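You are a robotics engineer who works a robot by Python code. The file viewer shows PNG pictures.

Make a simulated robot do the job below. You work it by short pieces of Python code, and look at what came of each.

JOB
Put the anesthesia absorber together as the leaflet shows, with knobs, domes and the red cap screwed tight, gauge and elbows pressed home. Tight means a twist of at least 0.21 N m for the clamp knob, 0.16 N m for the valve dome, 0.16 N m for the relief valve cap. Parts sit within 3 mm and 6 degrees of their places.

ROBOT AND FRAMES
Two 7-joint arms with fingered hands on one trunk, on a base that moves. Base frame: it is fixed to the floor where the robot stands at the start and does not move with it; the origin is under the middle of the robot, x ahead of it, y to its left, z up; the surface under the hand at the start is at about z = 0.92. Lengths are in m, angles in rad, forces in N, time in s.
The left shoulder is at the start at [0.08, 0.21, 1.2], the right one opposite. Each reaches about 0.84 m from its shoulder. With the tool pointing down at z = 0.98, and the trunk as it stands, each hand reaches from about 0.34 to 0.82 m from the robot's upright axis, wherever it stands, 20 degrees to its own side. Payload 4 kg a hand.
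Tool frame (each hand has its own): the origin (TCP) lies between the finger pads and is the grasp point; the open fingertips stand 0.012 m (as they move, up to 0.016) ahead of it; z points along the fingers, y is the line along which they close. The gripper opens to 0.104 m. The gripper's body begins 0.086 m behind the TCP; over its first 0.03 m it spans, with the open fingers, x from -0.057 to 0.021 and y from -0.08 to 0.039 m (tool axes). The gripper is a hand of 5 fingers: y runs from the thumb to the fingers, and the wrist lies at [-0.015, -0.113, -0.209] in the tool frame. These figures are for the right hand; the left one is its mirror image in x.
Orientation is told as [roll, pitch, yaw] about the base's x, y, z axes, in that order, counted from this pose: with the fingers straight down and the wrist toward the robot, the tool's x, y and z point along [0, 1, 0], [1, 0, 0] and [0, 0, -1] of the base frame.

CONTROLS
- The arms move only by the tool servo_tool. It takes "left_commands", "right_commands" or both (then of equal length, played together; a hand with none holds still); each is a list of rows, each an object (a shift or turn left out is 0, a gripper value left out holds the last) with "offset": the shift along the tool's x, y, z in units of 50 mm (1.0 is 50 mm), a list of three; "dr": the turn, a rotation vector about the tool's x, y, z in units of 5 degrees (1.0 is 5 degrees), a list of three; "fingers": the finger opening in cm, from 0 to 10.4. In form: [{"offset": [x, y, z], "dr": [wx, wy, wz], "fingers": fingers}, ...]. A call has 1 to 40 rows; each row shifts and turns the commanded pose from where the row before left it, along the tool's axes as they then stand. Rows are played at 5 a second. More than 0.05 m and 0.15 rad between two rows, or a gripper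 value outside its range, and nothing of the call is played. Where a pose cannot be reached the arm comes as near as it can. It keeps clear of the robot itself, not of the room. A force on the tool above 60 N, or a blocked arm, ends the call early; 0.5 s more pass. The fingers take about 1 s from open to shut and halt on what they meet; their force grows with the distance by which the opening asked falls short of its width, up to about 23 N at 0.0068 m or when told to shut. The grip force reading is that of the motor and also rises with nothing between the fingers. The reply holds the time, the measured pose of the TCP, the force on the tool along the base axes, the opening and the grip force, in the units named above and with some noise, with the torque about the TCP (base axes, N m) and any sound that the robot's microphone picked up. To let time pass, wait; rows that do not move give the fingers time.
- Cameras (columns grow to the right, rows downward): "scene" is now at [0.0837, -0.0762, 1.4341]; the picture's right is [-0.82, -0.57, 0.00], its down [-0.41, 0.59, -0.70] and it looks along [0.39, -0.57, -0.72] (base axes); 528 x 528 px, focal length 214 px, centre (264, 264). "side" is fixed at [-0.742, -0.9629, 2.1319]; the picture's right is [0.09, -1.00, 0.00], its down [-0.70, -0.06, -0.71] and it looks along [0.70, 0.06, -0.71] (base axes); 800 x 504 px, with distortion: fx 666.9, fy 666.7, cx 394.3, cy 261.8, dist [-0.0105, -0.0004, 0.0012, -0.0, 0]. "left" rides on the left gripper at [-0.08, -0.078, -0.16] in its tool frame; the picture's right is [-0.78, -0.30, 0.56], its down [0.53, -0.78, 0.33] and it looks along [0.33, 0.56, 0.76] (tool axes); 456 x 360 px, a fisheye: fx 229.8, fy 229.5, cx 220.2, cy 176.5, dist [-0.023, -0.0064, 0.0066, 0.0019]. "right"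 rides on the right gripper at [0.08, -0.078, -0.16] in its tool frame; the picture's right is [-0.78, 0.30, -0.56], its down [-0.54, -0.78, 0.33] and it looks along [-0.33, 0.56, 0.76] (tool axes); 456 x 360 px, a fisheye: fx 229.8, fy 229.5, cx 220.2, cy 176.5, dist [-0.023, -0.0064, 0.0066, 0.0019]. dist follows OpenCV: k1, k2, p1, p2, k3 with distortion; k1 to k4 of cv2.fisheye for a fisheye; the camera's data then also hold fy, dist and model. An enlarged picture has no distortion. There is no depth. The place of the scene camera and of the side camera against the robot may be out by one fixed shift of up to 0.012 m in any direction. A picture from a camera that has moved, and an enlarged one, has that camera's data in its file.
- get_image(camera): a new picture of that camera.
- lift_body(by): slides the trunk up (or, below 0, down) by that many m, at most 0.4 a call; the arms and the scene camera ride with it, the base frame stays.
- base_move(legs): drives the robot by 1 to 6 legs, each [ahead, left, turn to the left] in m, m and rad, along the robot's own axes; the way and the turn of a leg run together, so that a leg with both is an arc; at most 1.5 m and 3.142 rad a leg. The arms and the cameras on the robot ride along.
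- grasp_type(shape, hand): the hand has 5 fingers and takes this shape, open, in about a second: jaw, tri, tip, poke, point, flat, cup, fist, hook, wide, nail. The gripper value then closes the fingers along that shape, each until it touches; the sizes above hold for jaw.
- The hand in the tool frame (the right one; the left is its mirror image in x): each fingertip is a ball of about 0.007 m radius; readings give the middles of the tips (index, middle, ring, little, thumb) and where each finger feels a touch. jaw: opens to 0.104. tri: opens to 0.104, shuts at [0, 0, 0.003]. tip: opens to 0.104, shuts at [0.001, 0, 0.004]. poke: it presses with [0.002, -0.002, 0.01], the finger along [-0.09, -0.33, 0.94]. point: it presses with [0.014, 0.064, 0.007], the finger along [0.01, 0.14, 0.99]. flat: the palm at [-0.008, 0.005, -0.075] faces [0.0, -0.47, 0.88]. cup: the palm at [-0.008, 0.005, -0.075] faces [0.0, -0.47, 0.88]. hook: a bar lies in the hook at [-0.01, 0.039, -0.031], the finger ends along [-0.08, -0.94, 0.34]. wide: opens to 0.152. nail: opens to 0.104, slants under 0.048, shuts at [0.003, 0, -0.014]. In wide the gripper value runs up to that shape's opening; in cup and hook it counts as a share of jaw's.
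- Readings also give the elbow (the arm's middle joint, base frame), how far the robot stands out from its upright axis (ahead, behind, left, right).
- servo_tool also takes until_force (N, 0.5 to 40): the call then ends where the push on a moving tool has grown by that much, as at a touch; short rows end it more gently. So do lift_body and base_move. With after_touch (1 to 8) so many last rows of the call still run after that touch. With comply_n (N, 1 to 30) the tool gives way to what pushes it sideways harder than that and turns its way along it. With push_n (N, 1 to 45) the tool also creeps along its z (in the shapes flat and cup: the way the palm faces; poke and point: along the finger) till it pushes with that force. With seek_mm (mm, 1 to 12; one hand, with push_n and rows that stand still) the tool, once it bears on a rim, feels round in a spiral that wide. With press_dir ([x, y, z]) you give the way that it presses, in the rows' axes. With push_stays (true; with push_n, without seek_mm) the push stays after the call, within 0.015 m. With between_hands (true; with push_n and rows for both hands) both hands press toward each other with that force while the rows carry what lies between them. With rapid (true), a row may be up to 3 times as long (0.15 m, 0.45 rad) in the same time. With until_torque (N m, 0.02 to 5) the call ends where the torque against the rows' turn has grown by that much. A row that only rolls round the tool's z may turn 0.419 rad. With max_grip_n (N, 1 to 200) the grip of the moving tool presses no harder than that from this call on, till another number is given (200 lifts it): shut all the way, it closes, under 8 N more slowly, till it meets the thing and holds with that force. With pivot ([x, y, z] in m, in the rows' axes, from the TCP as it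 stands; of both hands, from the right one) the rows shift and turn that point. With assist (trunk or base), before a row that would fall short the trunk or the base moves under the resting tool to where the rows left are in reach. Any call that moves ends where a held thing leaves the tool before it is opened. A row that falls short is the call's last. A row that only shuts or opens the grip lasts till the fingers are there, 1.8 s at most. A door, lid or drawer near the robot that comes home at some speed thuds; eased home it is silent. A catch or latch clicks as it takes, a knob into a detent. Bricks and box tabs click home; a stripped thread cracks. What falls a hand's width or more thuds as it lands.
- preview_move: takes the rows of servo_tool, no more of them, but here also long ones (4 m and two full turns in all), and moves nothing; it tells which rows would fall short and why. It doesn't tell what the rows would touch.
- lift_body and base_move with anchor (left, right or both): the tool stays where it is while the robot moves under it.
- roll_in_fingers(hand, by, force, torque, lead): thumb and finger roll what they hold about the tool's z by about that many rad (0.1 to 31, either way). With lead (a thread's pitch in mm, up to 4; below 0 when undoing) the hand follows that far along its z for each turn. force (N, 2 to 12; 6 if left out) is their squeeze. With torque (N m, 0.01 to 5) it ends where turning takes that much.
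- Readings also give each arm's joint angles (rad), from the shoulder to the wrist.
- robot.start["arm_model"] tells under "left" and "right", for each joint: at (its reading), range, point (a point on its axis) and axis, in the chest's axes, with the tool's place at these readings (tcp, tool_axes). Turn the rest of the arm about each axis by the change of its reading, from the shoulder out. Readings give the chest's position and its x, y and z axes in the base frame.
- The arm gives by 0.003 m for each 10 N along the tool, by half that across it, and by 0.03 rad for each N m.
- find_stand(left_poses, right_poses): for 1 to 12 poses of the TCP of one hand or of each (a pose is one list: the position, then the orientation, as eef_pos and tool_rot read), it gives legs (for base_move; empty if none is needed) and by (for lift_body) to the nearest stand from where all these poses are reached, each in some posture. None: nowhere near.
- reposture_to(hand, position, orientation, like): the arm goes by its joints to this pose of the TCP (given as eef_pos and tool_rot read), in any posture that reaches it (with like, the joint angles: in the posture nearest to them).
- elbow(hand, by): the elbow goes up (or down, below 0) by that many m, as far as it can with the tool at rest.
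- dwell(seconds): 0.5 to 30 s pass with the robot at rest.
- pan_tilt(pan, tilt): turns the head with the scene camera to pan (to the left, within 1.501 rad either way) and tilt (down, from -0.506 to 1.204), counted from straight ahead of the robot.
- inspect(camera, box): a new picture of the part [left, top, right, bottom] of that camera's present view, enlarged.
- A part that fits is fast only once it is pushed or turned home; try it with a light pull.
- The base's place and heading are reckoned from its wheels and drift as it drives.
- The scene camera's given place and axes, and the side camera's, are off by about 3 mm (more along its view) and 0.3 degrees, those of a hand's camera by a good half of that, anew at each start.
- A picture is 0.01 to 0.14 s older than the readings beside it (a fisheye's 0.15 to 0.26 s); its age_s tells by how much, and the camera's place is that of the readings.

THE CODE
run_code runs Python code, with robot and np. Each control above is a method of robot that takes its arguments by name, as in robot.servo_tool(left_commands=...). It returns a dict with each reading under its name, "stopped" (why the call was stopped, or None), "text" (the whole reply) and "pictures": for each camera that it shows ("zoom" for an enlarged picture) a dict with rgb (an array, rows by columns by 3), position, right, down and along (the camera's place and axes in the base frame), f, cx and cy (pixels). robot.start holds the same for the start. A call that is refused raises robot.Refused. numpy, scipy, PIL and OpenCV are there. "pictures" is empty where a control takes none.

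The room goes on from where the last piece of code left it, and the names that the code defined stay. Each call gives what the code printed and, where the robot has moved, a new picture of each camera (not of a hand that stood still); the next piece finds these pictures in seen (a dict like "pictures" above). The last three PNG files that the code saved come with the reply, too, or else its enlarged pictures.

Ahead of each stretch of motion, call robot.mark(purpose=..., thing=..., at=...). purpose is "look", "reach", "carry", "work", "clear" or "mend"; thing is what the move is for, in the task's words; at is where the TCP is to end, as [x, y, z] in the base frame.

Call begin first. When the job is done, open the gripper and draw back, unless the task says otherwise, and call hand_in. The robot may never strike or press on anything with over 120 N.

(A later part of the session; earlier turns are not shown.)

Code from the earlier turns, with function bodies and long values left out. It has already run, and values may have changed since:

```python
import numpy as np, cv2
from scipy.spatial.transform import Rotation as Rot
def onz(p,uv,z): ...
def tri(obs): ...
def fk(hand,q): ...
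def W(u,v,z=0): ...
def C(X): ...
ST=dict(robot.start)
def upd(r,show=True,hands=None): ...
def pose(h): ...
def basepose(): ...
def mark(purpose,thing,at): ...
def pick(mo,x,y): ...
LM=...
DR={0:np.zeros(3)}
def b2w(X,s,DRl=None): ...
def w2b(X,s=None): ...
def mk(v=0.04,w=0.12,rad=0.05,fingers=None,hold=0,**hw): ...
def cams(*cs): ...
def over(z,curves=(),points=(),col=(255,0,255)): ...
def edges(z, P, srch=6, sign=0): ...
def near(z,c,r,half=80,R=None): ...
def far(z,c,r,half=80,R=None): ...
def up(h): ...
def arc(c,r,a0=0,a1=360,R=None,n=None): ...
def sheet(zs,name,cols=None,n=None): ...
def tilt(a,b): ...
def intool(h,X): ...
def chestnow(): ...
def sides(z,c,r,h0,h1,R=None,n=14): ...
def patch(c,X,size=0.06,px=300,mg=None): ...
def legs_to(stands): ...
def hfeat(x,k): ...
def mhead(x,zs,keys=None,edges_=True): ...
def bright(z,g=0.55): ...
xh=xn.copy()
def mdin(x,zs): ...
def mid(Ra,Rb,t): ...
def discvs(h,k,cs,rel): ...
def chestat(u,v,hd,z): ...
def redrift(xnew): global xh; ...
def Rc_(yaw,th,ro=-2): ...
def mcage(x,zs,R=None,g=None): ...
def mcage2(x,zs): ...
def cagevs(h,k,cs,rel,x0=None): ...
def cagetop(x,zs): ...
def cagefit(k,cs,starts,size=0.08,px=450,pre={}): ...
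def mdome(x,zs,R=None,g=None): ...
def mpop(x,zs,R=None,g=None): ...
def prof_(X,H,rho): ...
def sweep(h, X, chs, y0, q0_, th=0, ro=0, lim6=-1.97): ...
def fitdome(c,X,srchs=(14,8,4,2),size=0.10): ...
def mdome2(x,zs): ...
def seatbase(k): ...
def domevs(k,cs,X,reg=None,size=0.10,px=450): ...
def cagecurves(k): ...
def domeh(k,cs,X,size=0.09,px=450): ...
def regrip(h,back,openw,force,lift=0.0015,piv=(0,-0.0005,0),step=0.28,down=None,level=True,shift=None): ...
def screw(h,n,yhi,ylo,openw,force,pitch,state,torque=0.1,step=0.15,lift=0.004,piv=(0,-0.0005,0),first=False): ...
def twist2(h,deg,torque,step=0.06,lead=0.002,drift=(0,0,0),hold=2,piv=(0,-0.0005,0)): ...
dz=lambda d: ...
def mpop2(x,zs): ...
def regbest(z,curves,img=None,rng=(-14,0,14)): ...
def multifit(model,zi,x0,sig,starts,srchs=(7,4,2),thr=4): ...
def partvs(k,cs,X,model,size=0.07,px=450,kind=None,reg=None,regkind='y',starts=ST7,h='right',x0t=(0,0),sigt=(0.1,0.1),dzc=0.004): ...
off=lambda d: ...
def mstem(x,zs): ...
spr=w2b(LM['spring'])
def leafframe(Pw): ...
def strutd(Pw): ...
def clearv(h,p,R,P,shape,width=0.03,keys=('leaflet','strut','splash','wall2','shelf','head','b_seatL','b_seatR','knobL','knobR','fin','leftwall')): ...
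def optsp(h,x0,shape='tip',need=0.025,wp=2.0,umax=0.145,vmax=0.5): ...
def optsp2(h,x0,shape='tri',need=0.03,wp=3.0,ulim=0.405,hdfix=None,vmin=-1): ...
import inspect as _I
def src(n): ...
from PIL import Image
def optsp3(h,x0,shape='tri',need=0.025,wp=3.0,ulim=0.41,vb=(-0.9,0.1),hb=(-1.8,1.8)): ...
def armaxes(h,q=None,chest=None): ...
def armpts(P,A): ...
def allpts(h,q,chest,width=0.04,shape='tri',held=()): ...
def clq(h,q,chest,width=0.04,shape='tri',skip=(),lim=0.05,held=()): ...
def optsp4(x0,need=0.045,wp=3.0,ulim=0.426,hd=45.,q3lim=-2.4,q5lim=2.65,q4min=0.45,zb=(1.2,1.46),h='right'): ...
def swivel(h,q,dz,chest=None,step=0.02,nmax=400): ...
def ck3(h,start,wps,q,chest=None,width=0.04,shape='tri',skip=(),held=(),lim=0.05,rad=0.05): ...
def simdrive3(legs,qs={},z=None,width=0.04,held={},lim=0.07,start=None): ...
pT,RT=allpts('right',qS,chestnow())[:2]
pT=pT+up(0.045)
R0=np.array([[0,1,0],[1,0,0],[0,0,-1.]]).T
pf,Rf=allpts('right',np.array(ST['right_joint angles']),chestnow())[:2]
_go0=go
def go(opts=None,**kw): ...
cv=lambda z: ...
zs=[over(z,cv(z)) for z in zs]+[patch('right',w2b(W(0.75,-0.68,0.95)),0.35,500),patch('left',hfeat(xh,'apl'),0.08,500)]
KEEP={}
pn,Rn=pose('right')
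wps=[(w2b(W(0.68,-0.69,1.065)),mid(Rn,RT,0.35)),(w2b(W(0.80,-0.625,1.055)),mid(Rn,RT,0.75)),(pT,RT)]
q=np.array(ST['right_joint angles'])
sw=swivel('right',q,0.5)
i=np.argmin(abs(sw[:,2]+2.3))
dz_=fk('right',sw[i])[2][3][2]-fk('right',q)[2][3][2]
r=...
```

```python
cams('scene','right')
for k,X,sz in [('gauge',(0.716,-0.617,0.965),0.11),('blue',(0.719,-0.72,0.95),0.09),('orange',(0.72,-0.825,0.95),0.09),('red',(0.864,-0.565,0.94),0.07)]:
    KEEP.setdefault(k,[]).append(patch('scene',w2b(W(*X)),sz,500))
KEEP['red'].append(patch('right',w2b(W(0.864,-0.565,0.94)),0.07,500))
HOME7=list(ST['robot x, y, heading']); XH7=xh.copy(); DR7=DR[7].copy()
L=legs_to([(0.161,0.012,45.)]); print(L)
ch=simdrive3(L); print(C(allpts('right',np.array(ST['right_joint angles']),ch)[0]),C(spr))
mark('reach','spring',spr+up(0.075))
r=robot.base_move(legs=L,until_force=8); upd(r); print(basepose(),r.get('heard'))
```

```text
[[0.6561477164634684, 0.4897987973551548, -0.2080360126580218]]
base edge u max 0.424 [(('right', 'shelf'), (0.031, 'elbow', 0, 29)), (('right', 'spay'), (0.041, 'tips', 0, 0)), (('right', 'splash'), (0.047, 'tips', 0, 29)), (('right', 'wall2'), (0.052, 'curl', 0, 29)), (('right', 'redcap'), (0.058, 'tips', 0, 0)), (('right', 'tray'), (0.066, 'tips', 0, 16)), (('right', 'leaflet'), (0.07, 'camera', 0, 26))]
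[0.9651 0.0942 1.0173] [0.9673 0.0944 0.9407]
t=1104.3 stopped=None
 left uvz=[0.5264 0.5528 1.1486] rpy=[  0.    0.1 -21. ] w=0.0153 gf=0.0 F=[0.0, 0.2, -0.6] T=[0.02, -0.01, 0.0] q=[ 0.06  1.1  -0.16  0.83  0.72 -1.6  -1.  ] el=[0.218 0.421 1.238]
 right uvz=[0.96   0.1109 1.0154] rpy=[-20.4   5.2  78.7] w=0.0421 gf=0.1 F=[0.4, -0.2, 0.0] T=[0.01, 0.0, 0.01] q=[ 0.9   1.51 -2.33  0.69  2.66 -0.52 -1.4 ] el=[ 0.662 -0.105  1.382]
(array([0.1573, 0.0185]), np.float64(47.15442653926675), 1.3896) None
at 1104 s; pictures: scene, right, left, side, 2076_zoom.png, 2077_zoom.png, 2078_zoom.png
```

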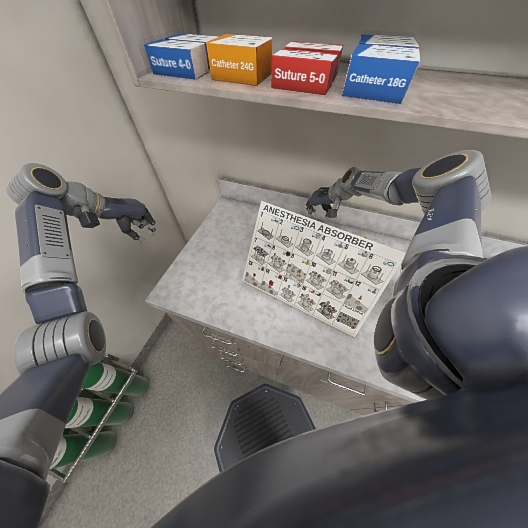

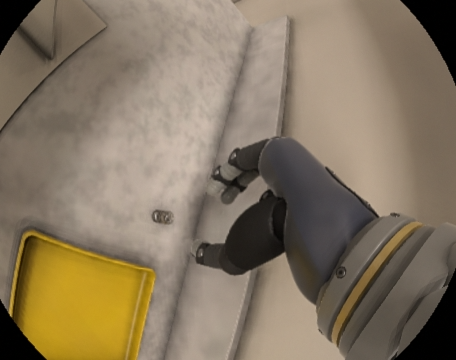

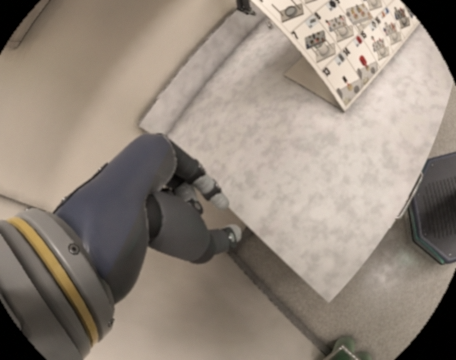

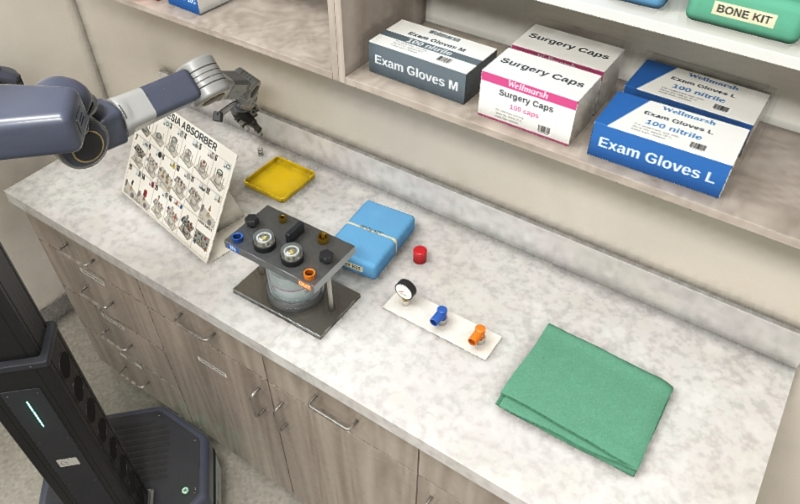

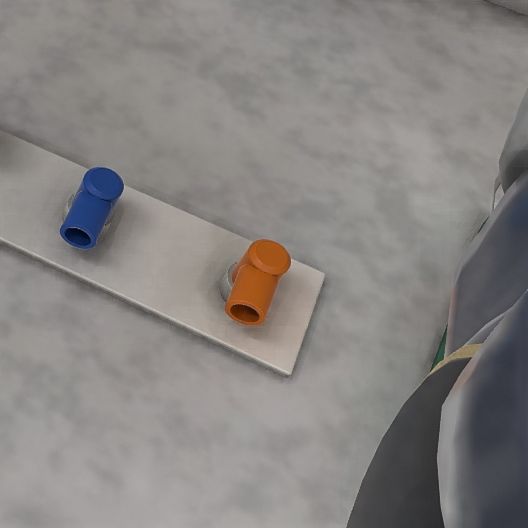

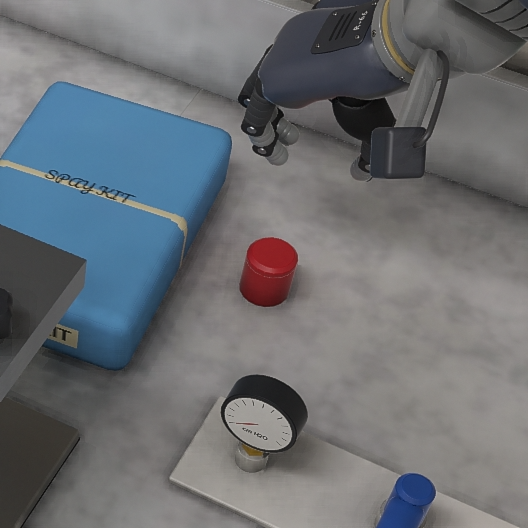

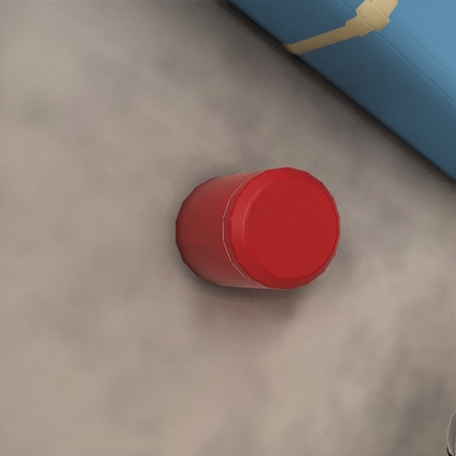

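```python
STAND=8; DR[8]=DR[7].copy(); cams('scene','side','left','right')
zr=patch('right',spr-up(0.01),0.07,500); zsd=patch('side',spr-up(0.01),0.1,500)
def ringpts(c,r,n=40): a=np.linspace(0,2*np.pi,n,endpoint=False); return c+r*np.c_[np.cos(a),np.sin(a),0*a]
cur=[ringpts(np.r_[spr[:2],0.919],0.008),ringpts(np.r_[spr[:2],0.943],0.008)]
zl=[patch('scene',w2b(LM[k]),0.1,500) for k in ('lTL','lTR')]
sheet([over(bright(zr),cur),over(zsd,cur)]+[over(z,[ringpts(w2b(LM[k]),0.001,4)]) for z,k in zip(zl,('lTL','lTR'))],'g2.png',2,500)
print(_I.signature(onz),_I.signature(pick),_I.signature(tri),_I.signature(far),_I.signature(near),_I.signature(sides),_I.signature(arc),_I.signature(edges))
```

```text
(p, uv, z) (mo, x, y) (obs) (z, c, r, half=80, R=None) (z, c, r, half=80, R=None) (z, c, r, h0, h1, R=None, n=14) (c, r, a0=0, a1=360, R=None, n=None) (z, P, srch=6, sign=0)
at 1104 s; pictures: g2.png
```

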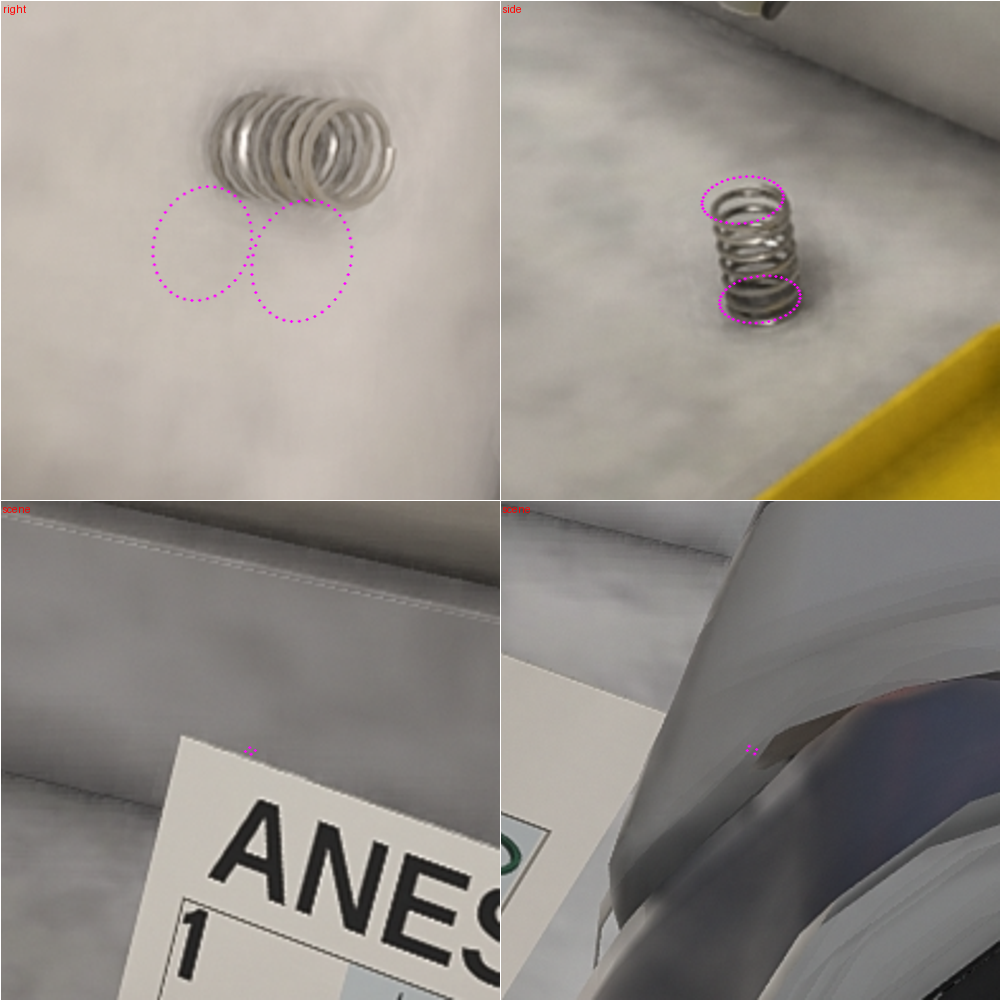

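```python
sb=onz(zr,(257,146),0.9198); 
for zt_ in (0.940,0.942,0.944): print(C(sb),C(onz(zr,(346,153),zt_)))
lt=onz(zl[0],(181,737-500),1.183); print(C(lt),C(w2b(LM['lTL'])))
z2=patch('scene',w2b(LM['lBL']),0.1,500); z3=patch('scene',w2b(LM['lBR']),0.1,500); z4=patch('left',w2b(LM['lBL']),0.1,500)
sheet([over(bright(zr),[ringpts(sb,0.0075),ringpts(sb+up(0.022),0.0075)]),z2,z3,z4],'g2.png',2,500)
print(C(pose('right')[0]), ST['right_fingertips'])
```

```text
[0.9695 0.1098 0.9198] [0.9703 0.1103 0.94  ]
[0.9695 0.1098 0.9198] [0.9689 0.1099 0.942 ]
[0.9695 0.1098 0.9198] [0.9674 0.1096 0.944 ]
[0.7492 0.2817 1.183 ] [0.7504 0.2673 1.183 ]
[0.96   0.1109 1.0154] [[0.0091, 0.0282, 0.003], [-0.0093, 0.0281, 0.004], [-0.0249, -0.0064, -0.0555], [-0.0359, -0.0081, -0.0613], [0.0005, -0.0296, 0.0033]]
at 1104 s; pictures: g2.png
```

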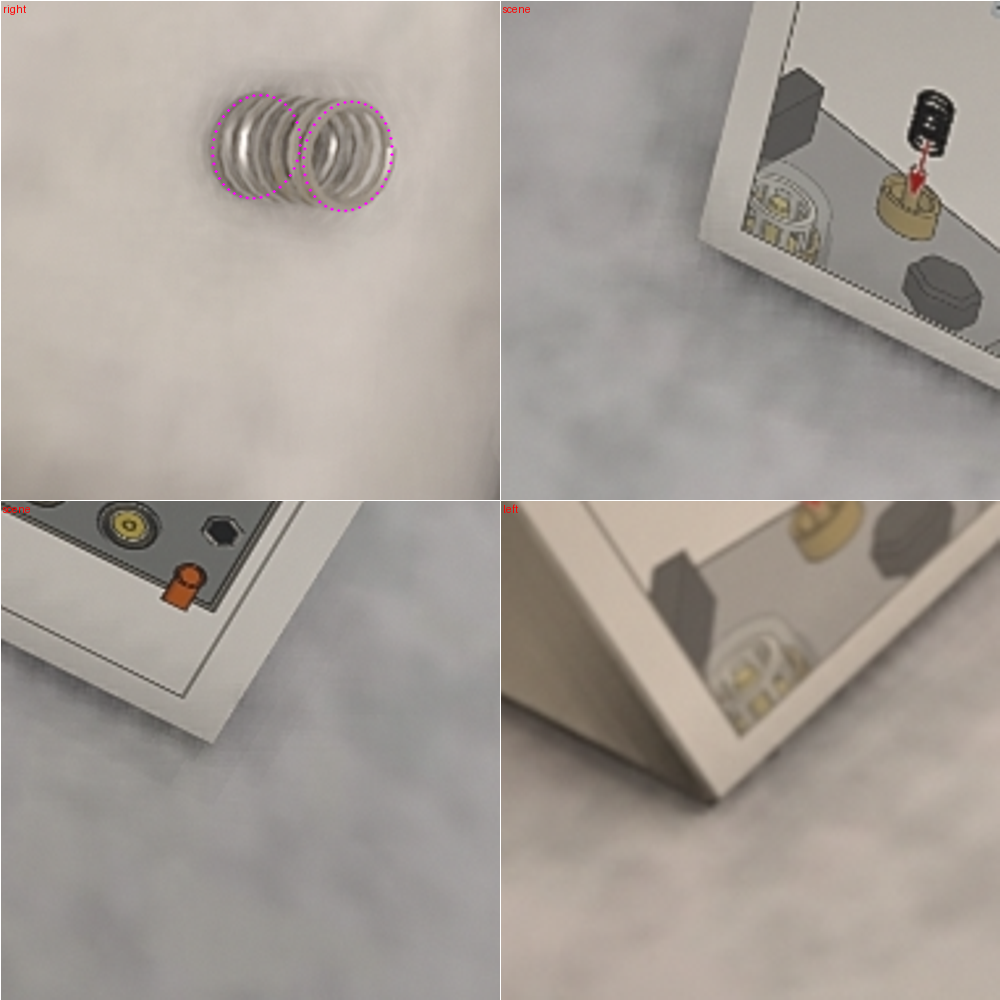

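```python
Pb=np.array([sb,lt,onz(z2,(199,238),0.922),onz(z3,(213,243),0.922)]); Pw=np.array([LM[k] for k in ('spring','lTL','lBL','lBR')])
from scipy.optimize import least_squares
def f_(d):
    DR[8]=np.array(d); return (b2w(Pb,8)-Pw)[:,:2].ravel()
s_=least_squares(f_,DR[7]); f_(s_.x); print(DR[8]*1000,(s_.fun*1000).round(1))
spr=np.r_[sb[:2],0.9415]
pn,Rn=pose('right'); qn=np.array(ST['right_joint angles']); c,Rc=chestnow()
pg=np.r_[sb[:2],0.9345]-Rn[:,2]*0.0035; print(C(pg))
for dzb in (0,-0.02,-0.035,-0.05,-0.078):
    ch=(c+up(dzb),Rc); print(dzb); q=ck3('right',(pn+up(dzb),Rn),[(pg,Rn)],qn,chest=ch,width=0.036,lim=0.045)
for i,b in enumerate([[238,245,325,320],[290,265,370,340]]):
    r=robot.inspect(camera='scene',box=b); Image.fromarray(r['pictures']['zoom']['rgb']).resize((900,int(900*r['pictures']['zoom']['rgb'].shape[0]/r['pictures']['zoom']['rgb'].shape[1]))).save(f'/tmp/z{i}.png')
```

```text
[-16.8604  -9.2586 -29.3445] [ 2.5 -0.2  1.3  1.6  0.6 -0.3 -4.4 -1.1]
[0.9684 0.1103 0.9378]
0
right ikerr 0.0000 q [ 0.78  1.24 -2.21  0.3   2.71 -0.6  -1.62] min [ 0.78  1.24 -2.32  0.3   2.67 -0.6  -1.62] max [ 0.9   1.5  -2.21  0.68  2.71 -0.53 -1.41] [('counter', (0.003, 'tips', 0.89)), ('tray', (0.016, 'tips', 0.89)), ('leaflet', (0.021, 'fore', 0.89)), ('splash', (0.023, 'curl', 0.78)), ('shelf', (0.036, 'elbow', 0.0)), ('strut', (0.042, 'fore', 0.89))]
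-0.02
right ikerr 0.0000 q [ 0.82  1.31 -2.24  0.41  2.69 -0.58 -1.56] min [ 0.82  1.31 -2.32  0.41  2.67 -0.58 -1.56] max [ 0.9   1.5  -2.24  0.68  2.69 -0.53 -1.41] [('counter', (0.003, 'tips', 0.86)), ('tray', (0.016, 'tips', 0.86)), ('leaflet', (0.022, 'fore', 0.86)), ('splash', (0.023, 'curl', 0.71)), ('strut', (0.044, 'fore', 0.86))]
-0.035
right ikerr 0.0000 q [ 0.84  1.35 -2.26  0.47  2.68 -0.57 -1.52] min [ 0.84  1.35 -2.32  0.47  2.67 -0.57 -1.52] max [ 0.9   1.5  -2.26  0.68  2.68 -0.53 -1.41] [('counter', (0.003, 'tips', 0.83)), ('tray', (0.016, 'tips', 0.83)), ('splash', (0.023, 'curl', 0.83)), ('leaflet', (0.023, 'fore', 0.83)), ('strut', (0.043, 'fore', 0.83))]
-0.05
right ikerr 0.0000 q [ 0.86  1.4  -2.28  0.53  2.68 -0.56 -1.49] min [ 0.86  1.4  -2.32  0.53  2.67 -0.56 -1.49] max [ 0.9   1.5  -2.28  0.68  2.68 -0.53 -1.41] [('counter', (0.003, 'tips', 0.67)), ('tray', (0.016, 'tips', 0.67)), ('splash', (0.023, 'curl', 0.67)), ('leaflet', (0.023, 'fore', 0.67)), ('strut', (0.042, 'fore', 0.67))]
-0.078
right ikerr 0.0000 q [ 0.89  1.48 -2.3   0.61  2.67 -0.56 -1.43] min [ 0.89  1.48 -2.32  0.61  2.67 -0.56 -1.43] max [ 0.9   1.5  -2.3   0.68  2.67 -0.53 -1.41] [('counter', (0.002, 'tips', 0.0)), ('tray', (0.016, 'tips', 0.5)), ('leaflet', (0.021, 'fore', 0.5)), ('splash', (0.023, 'curl', 0.5)), ('strut', (0.04, 'fore', 0.5))]
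at 1104 s; pictures: z0.png, z1.png
```

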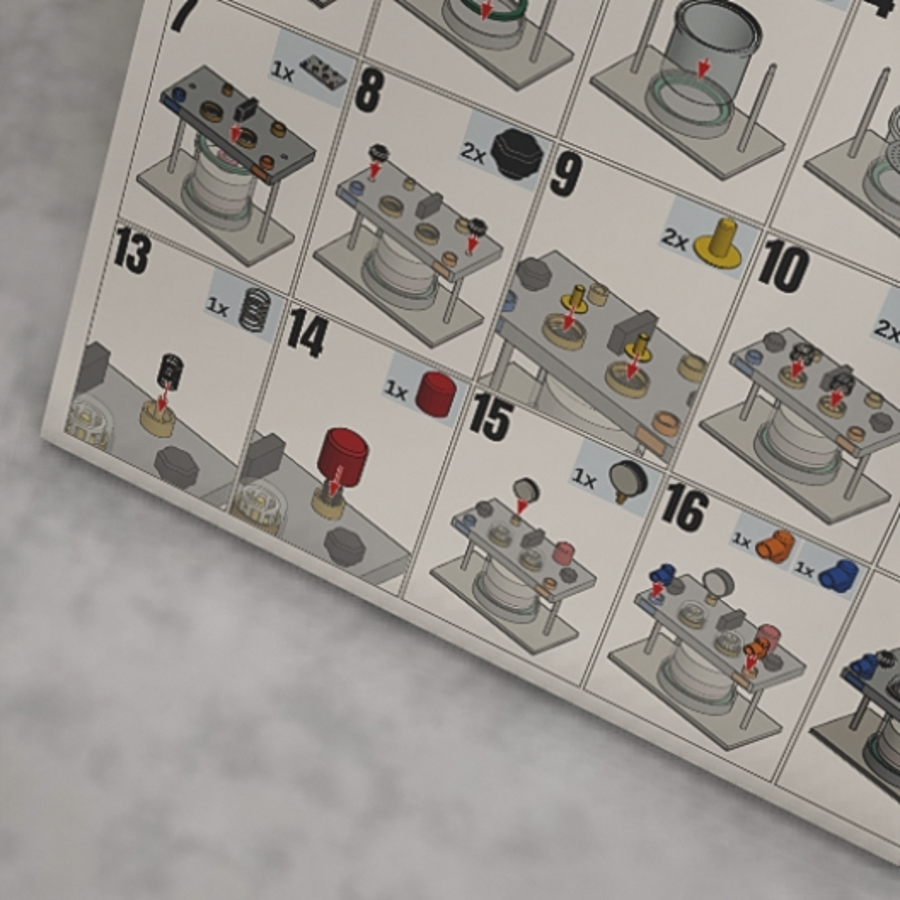

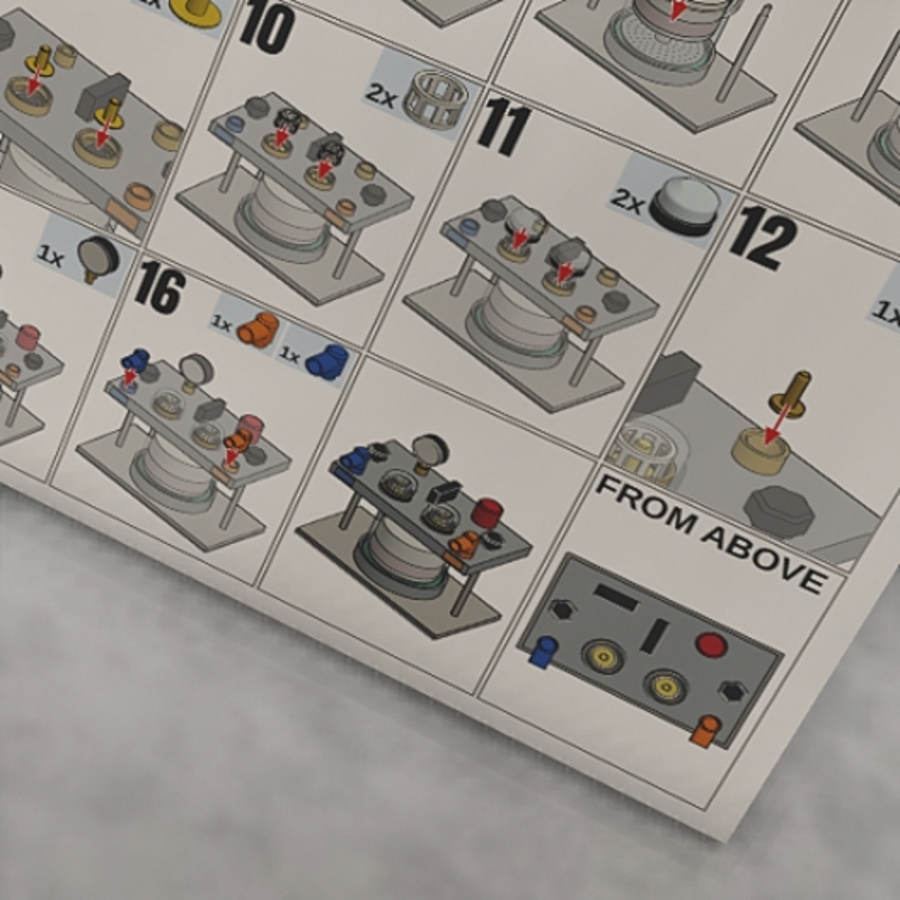

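```python
mark('reach','spring',pg)
r=robot.lift_body(by=-0.04); upd(r,hands=['right']) if False else upd(r)
cams('right','side','scene')
def mspring(x,zs,r_=0.0075,h_=0.022):
    Rr=tilt(x[3],x[4]) if False else Rot.from_rotvec(W(x[3],x[4],0)).as_matrix(); c=x[:3]; out=[]
    for z in zs:
        a=Rr[:,2]; lo=c-a*(h_/2-0.0007); hi=c+a*(h_/2-0.0007)
        out+=[(z,P_) for P_ in [far(z,hi,r_,80,R=Rr),near(z,lo,r_,80,R=Rr)]+sides(z,c,r_-0.0002,-h_/2+0.001,h_/2-0.001,R=Rr,n=14)]
    return out
zr=patch('right',sb+up(0.011),0.06,500); zsd=patch('side',sb+up(0.02),0.14,500)
x=np.r_[sb+up(0.0105),0,0]
sheet([over(bright(zr),[P_ for _,P_ in mspring(x,[zr])]),zsd],'g2.png',2,500)
print(clq('right',np.array(ST['right_joint angles']),chestnow(),lim=0.07))
```

```text
t=1105.4 stopped=None
 left uvz=[0.5253 0.5528 1.1103] rpy=[  0.1   0.1 -21. ] w=0.0153 gf=0.1 F=[-0.5, -0.5, -0.9] T=[0.03, 0.02, 0.01] q=[ 0.05  1.11 -0.16  0.83  0.72 -1.6  -1.  ] el=[0.217 0.418 1.195]
 right uvz=[0.9597 0.1129 0.9756] rpy=[-20.3   5.3  78.6] w=0.0421 gf=0.1 F=[-0.3, -0.7, -0.3] T=[0.01, -0.03, -0.02] q=[ 0.9   1.51 -2.33  0.69  2.67 -0.52 -1.4 ] el=[ 0.661 -0.106  1.345]
{'counter': (0.043, 'tips'), 'shelf': (0.058, 'elbow'), 'wall2': (0.059, 'curl'), 'leaflet': (0.055, 'fore'), 'strut': (0.067, 'fore'), 'splash': (0.034, 'curl'), 'tray': (0.042, 'tips')}
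at 1105 s; pictures: scene, right, left, side, g2.png
```

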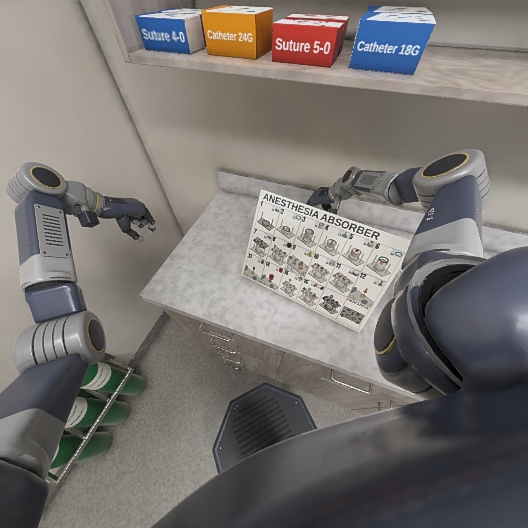

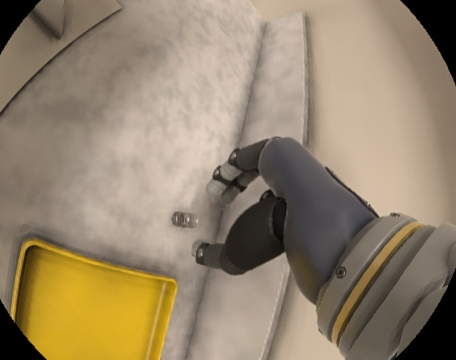

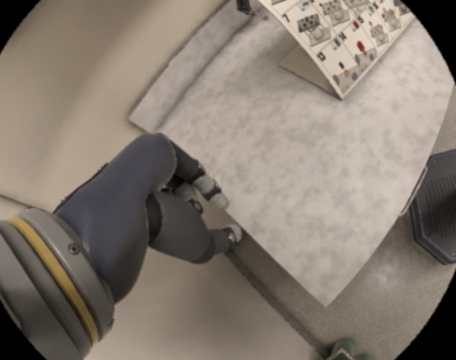

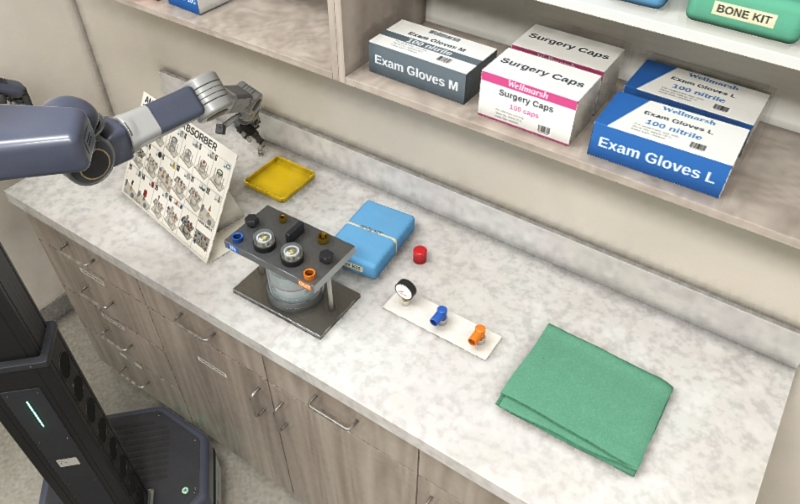

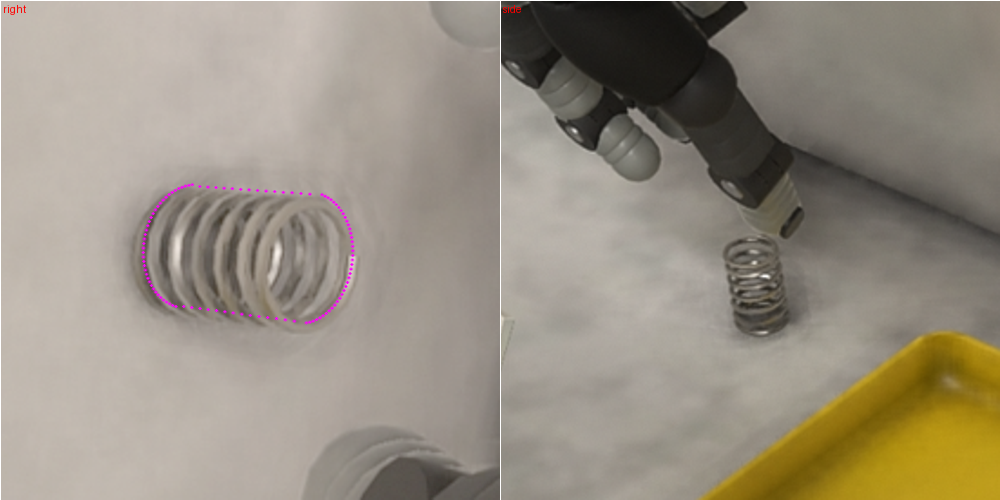

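```python
sb2=onz(zr,(187,252),0.9198); print(C(sb2),C(onz(zr,(299,263),0.9413)))
sb=sb2; pn,Rn=pose('right')
pg=np.r_[sb[:2],0.9355]-Rn@np.array([0,0.0007,0.0035]); print(C(pg))
go({'until_force':3},right=[(np.r_[pg[:2],0.962],Rn),(pg,Rn)],v=0.008,rad=0.01,fingers=3.4,hold=2)
print(clq('right',np.array(ST['right_joint angles']),chestnow(),lim=0.04),ST.get('right_touch'))
cams('right','side','scene')
zr=patch('right',sb+up(0.011),0.07,500); zsd=patch('side',sb+up(0.02),0.14,500)
x=np.r_[sb+up(0.0105),0,0]
sheet([over(bright(zr),[P_ for _,P_ in mspring(x,[zr])]),zsd],'g2.png',2,500); print(intool('right',sb+up(0.016)))
```

```text
[0.9693 0.1088 0.9198] [0.9682 0.1086 0.9413]
[0.968  0.1087 0.9388]
t=1108.4 stopped=None
 right uvz=[0.9683 0.1084 0.9387] rpy=[-20.2   5.3  78.7] w=0.0348 gf=0.1 F=[0.2, -0.9, 0.3] T=[0.03, 0.0, 0.02] q=[ 0.88  1.34 -2.09  0.51  2.42 -0.59 -1.42] el=[ 0.655 -0.102  1.29 ]
 | left_mean force: [-0.06, -0.06, -0.2]
 | right_mean force: [-0.06, 0.07, 0.05]
 | right joints allow a turn about the tool's z of: [0.349, -0.175]
   right err uvz mm [ 0.3 -0.3 -0.1] deg [-0.04  0.07  0.05]
{'counter': (0.006, 'tips'), 'leaflet': (0.018, 'fore'), 'strut': (0.038, 'fore'), 'splash': (0.025, 'curl'), 'tray': (0.015, 'tips')} [[0.0014, 0.001, 0.0045], None, None, None, [-0.0001, -0.0053, 0.0021]]
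[0.0001 0.0009 0.003 ]
at 1108 s; pictures: scene, right, side, g2.png
```

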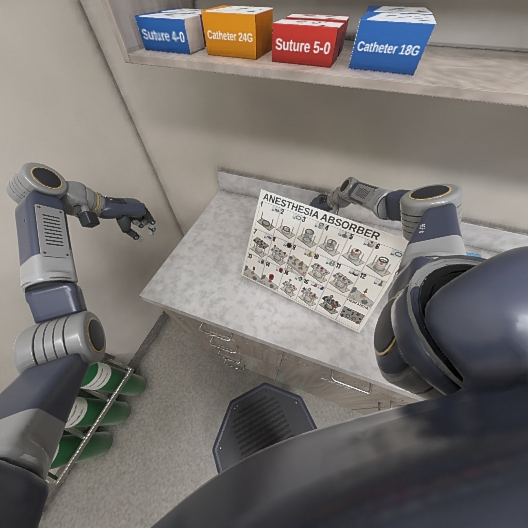

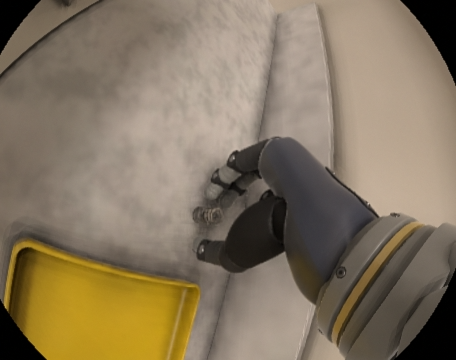

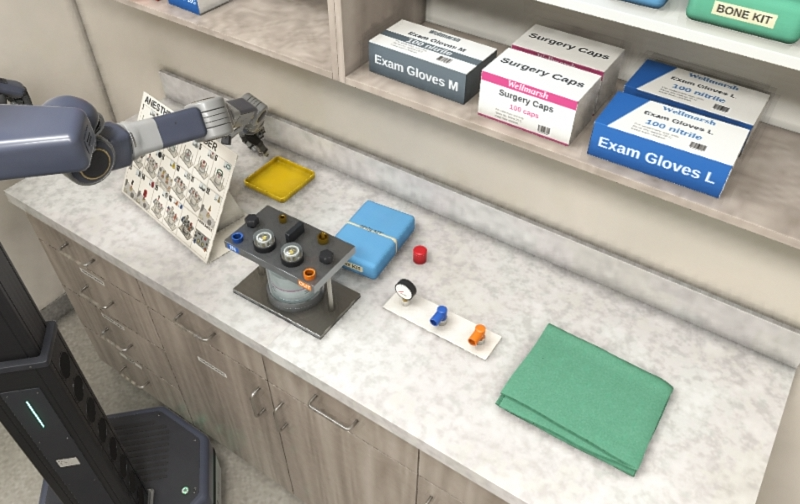

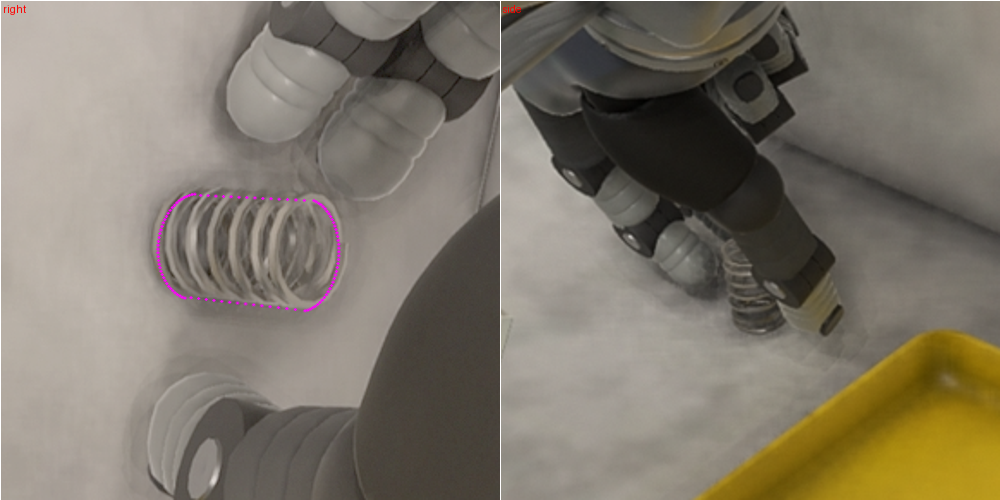

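```python
ST.pop('right_touch',None)
r=robot.servo_tool(right_commands=[{'fingers':0}],max_grip_n=4); upd(r)
print(ST['right_fingertips'],r.get('right_touch'))
print(clq('right',np.array(ST['right_joint angles']),chestnow(),lim=0.04))
cams('right','side')
zr=patch('right',sb+up(0.011),0.07,500); zsd=patch('side',sb+up(0.02),0.14,500)
sheet([over(bright(zr),[P_ for _,P_ in mspring(x,[zr])]),zsd],'g2.png',2,500)
```

```text
t=1109.9 stopped=None
 left uvz=[0.5255 0.5529 1.109 ] rpy=[  0.    0.1 -21. ] w=0.0153 gf=0.0 F=[0.0, -0.1, 0.3] T=[-0.01, 0.0, -0.02] q=[ 0.05  1.1  -0.16  0.83  0.72 -1.6  -1.  ] el=[0.217 0.418 1.195]
 right uvz=[0.9684 0.1082 0.9388] rpy=[-20.3   5.3  78.7] w=0.0091 gf=3.6 F=[0.4, -0.4, 0.6] T=[0.05, -0.03, 0.05] q=[ 0.88  1.34 -2.09  0.51  2.42 -0.59 -1.43] el=[ 0.655 -0.102  1.29 ]
 | left_mean force: [-0.12, 0.17, 0.12]
 | right_mean force: [0.3, 0.04, 0.24]
 | right_touch: [[0.0062, 0.0059, 0.0048], [-0.0057, 0.0054, 0.0035], -, -, [-0.0001, -0.0081, 0.003]]
 | right joints allow a turn about the tool's z of: [0.349, -0.175]
[[0.0088, 0.0111, 0.0045], [-0.0091, 0.0094, 0.0042], [-0.025, -0.0071, -0.056], [-0.0367, -0.0083, -0.0622], [-0.0002, -0.015, 0.0036]] [[0.0062, 0.0059, 0.0048], [-0.0057, 0.0054, 0.0035], None, None, [-0.0001, -0.0081, 0.003]]
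{'counter': (0.006, 'tips'), 'leaflet': (0.018, 'fore'), 'strut': (0.038, 'fore'), 'splash': (0.025, 'curl'), 'tray': (0.015, 'tips')}
at 1110 s; pictures: scene, right, side, g2.png
```

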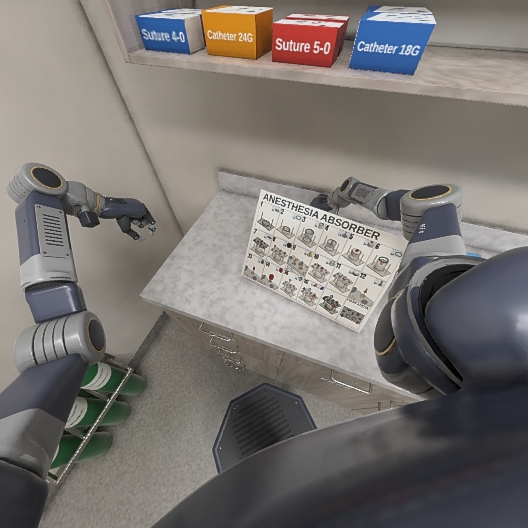

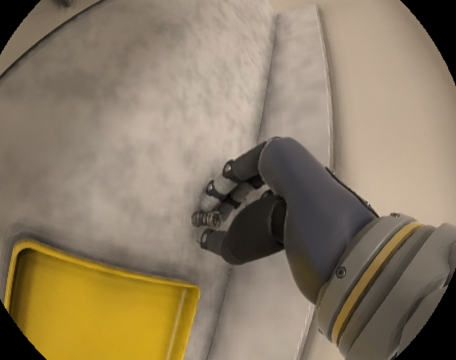

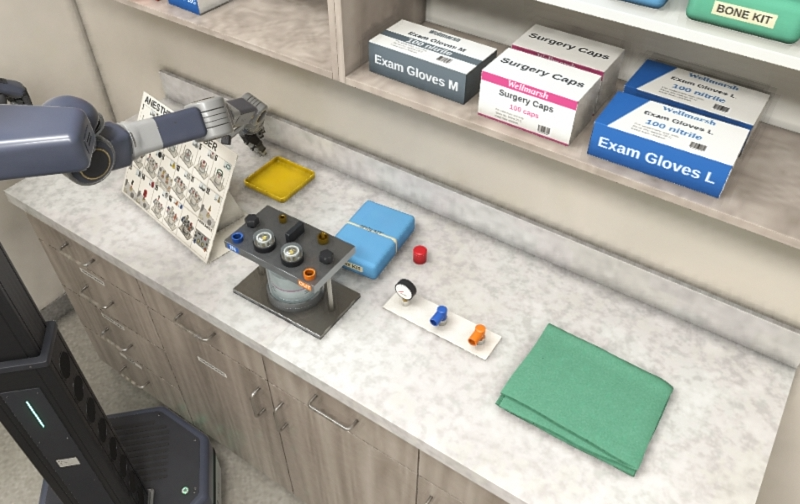

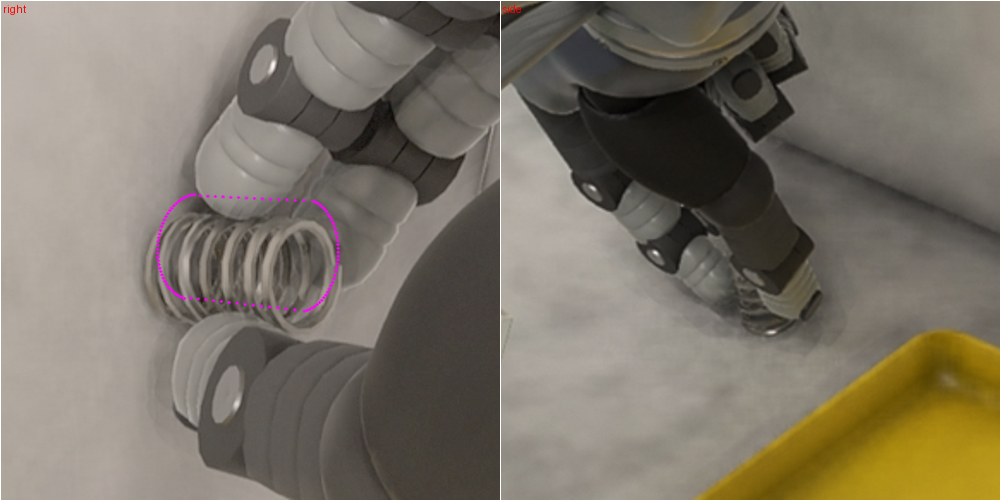

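```python
pn,Rn=pose('right'); spA=Rn.T@np.array([0,0,1.]); RSP=Rn.copy()
sc_=onz(zr,(240,271),0.930); spC=intool('right',sc_); print(spA,spC)
mark('carry','spring',pn+up(0.078))
r=robot.lift_body(by=0.078); upd(r); print(ST['right_fingertips'])
cams('right','side')
def spnow():
    p_,R__=pose('right'); a=C(R__@spA); return np.r_[p_+R__@spC,-a[1],a[0]]
x=spnow(); print(x)
zr=patch('right',x[:3],0.07,500); zsd=patch('side',x[:3],0.14,500)
sheet([over(bright(zr),[P_ for _,P_ in mspring(x,[zr])]),zsd],'g2.png',2,500)
L=legs_to([(0.128,-0.80,56.7)]); print(L)
HELD=[(spC,0.0075),(spC-spA*0.007,0.0075)]
ch=simdrive3(L,width=0.012,held={'right':HELD})
```

```text
[-0.3452 -0.0919 -0.934 ] [ 0.0018 -0.0013  0.0089]
t=1111.4 stopped=None
 left uvz=[0.5253 0.5532 1.1869] rpy=[  0.    0.1 -21. ] w=0.0153 gf=0.1 F=[0.2, 0.4, 0.0] T=[0.02, -0.02, 0.01] q=[ 0.05  1.1  -0.16  0.84  0.72 -1.6  -1.  ] el=[0.22  0.419 1.275]
 right uvz=[0.9678 0.1079 1.0178] rpy=[-20.2   5.3  78.7] w=0.0074 gf=3.7 F=[0.4, -0.5, 0.1] T=[0.01, 0.0, -0.02] q=[ 0.88  1.34 -2.08  0.51  2.42 -0.59 -1.42] el=[ 0.655 -0.107  1.368]
 | right_touch: [[0.0057, 0.0056, 0.0048], [-0.0058, 0.0057, 0.0028], -, -, [-0.0003, -0.0075, 0.0026]]
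[[0.0085, 0.0111, 0.0047], [-0.0074, 0.0095, 0.0046], [-0.0253, -0.0058, -0.0621], [-0.0362, -0.0062, -0.0663], [-0.0006, -0.0146, 0.0033]]
[ 0.8966 -0.3818  1.009  -0.0008  0.0012]
[[-0.6545759173008802, -0.48838435600016183, 0.19594618330859154]]
base edge u max 0.420 [(('right', 'spay'), (0.035, 'held', 0, 19)), (('right', 'shelf'), (0.044, 'elbow', 0, 0)), (('right', 'splash'), (0.048, 'curl', 0, 0)), (('right', 'wall2'), (0.051, 'curl', 0, 0)), (('right', 'redcap'), (0.051, 'held', 0, 29)), (('right', 'tray'), (0.06, 'held', 0, 1))]
at 1111 s; pictures: scene, right, left, side, g2.png
```

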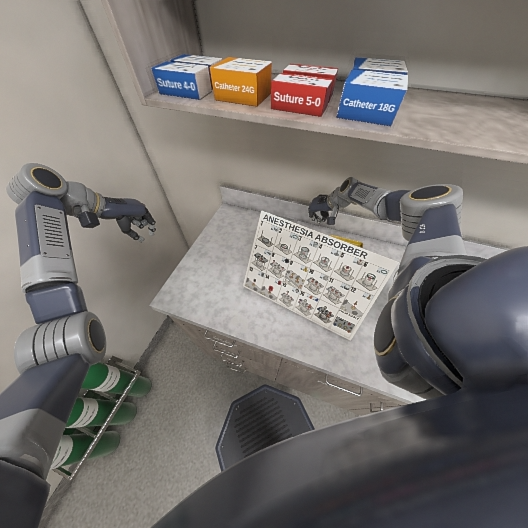

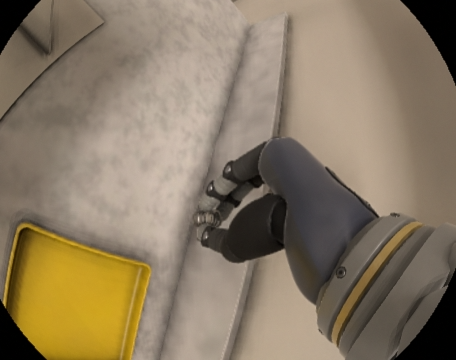

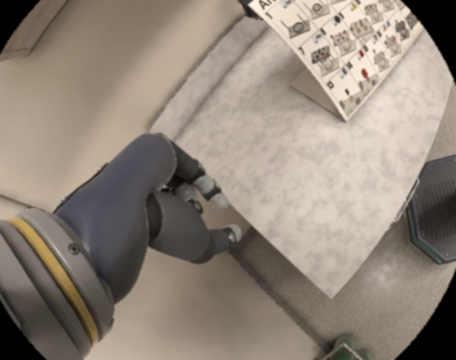

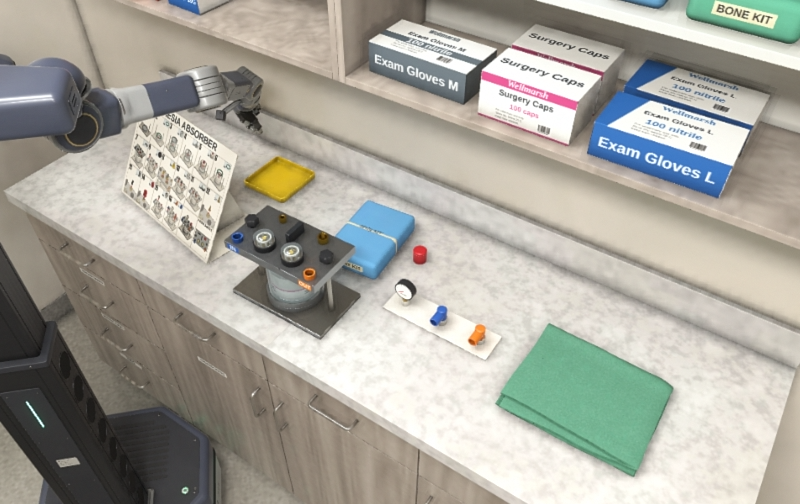

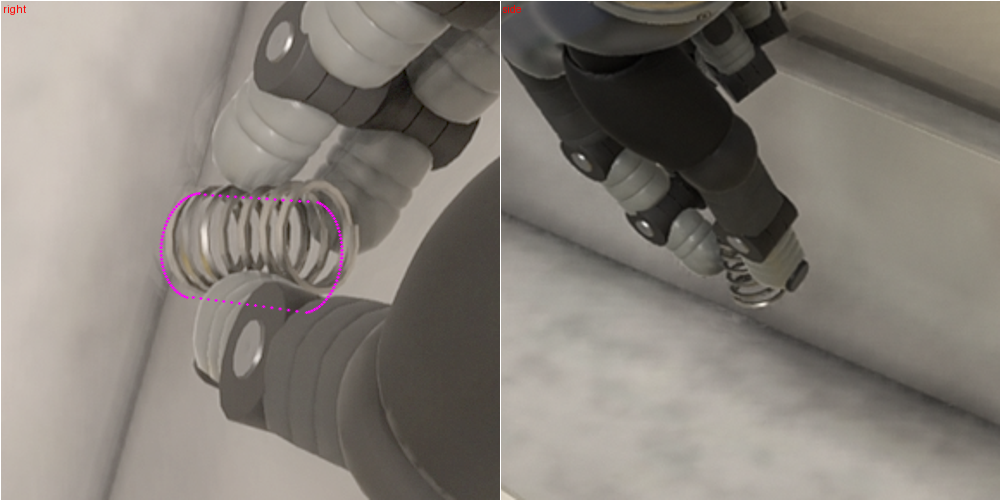

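```python
z_a=zr
r=robot.dwell(seconds=2); upd(r); print(ST['right_fingertips'])
cams('right'); zr=patch('right',x[:3],0.07,500)
sheet([over(bright(z_a),[P_ for _,P_ in mspring(x,[z_a])]),over(bright(zr),[P_ for _,P_ in mspring(x,[zr])])],'g2.png',2,500)
```

```text
t=1113.4 stopped=None
 left uvz=[0.5253 0.5532 1.1874] rpy=[  0.    0.1 -21. ] w=0.0153 gf=0.1 F=[-0.3, -0.5, -0.7] T=[-0.04, -0.02, -0.01] q=[ 0.05  1.1  -0.16  0.84  0.72 -1.6  -1.  ] el=[0.22  0.419 1.275]
 right uvz=[0.9689 0.109  1.0179] rpy=[-20.2   5.3  78.7] w=0.0082 gf=4.0 F=[0.5, -0.6, 0.0] T=[-0.02, 0.0, -0.03] q=[ 0.89  1.34 -2.08  0.52  2.41 -0.59 -1.42] el=[ 0.655 -0.107  1.368]
 | left_mean force: [0.02, 0.1, 0.05]
 | right_mean force: [0.01, -0.09, -0.17]
 | right_touch: [[0.0064, 0.0064, 0.0048], [-0.0065, 0.0051, 0.0033], -, -, [0.0002, -0.0087, 0.0034]]
[[0.0085, 0.0111, 0.0047], [-0.0074, 0.0095, 0.0046], [-0.0253, -0.0058, -0.0621], [-0.0356, -0.007, -0.0679], [-0.0006, -0.0146, 0.0033]]
at 1113 s; pictures: scene, side, g2.png
```

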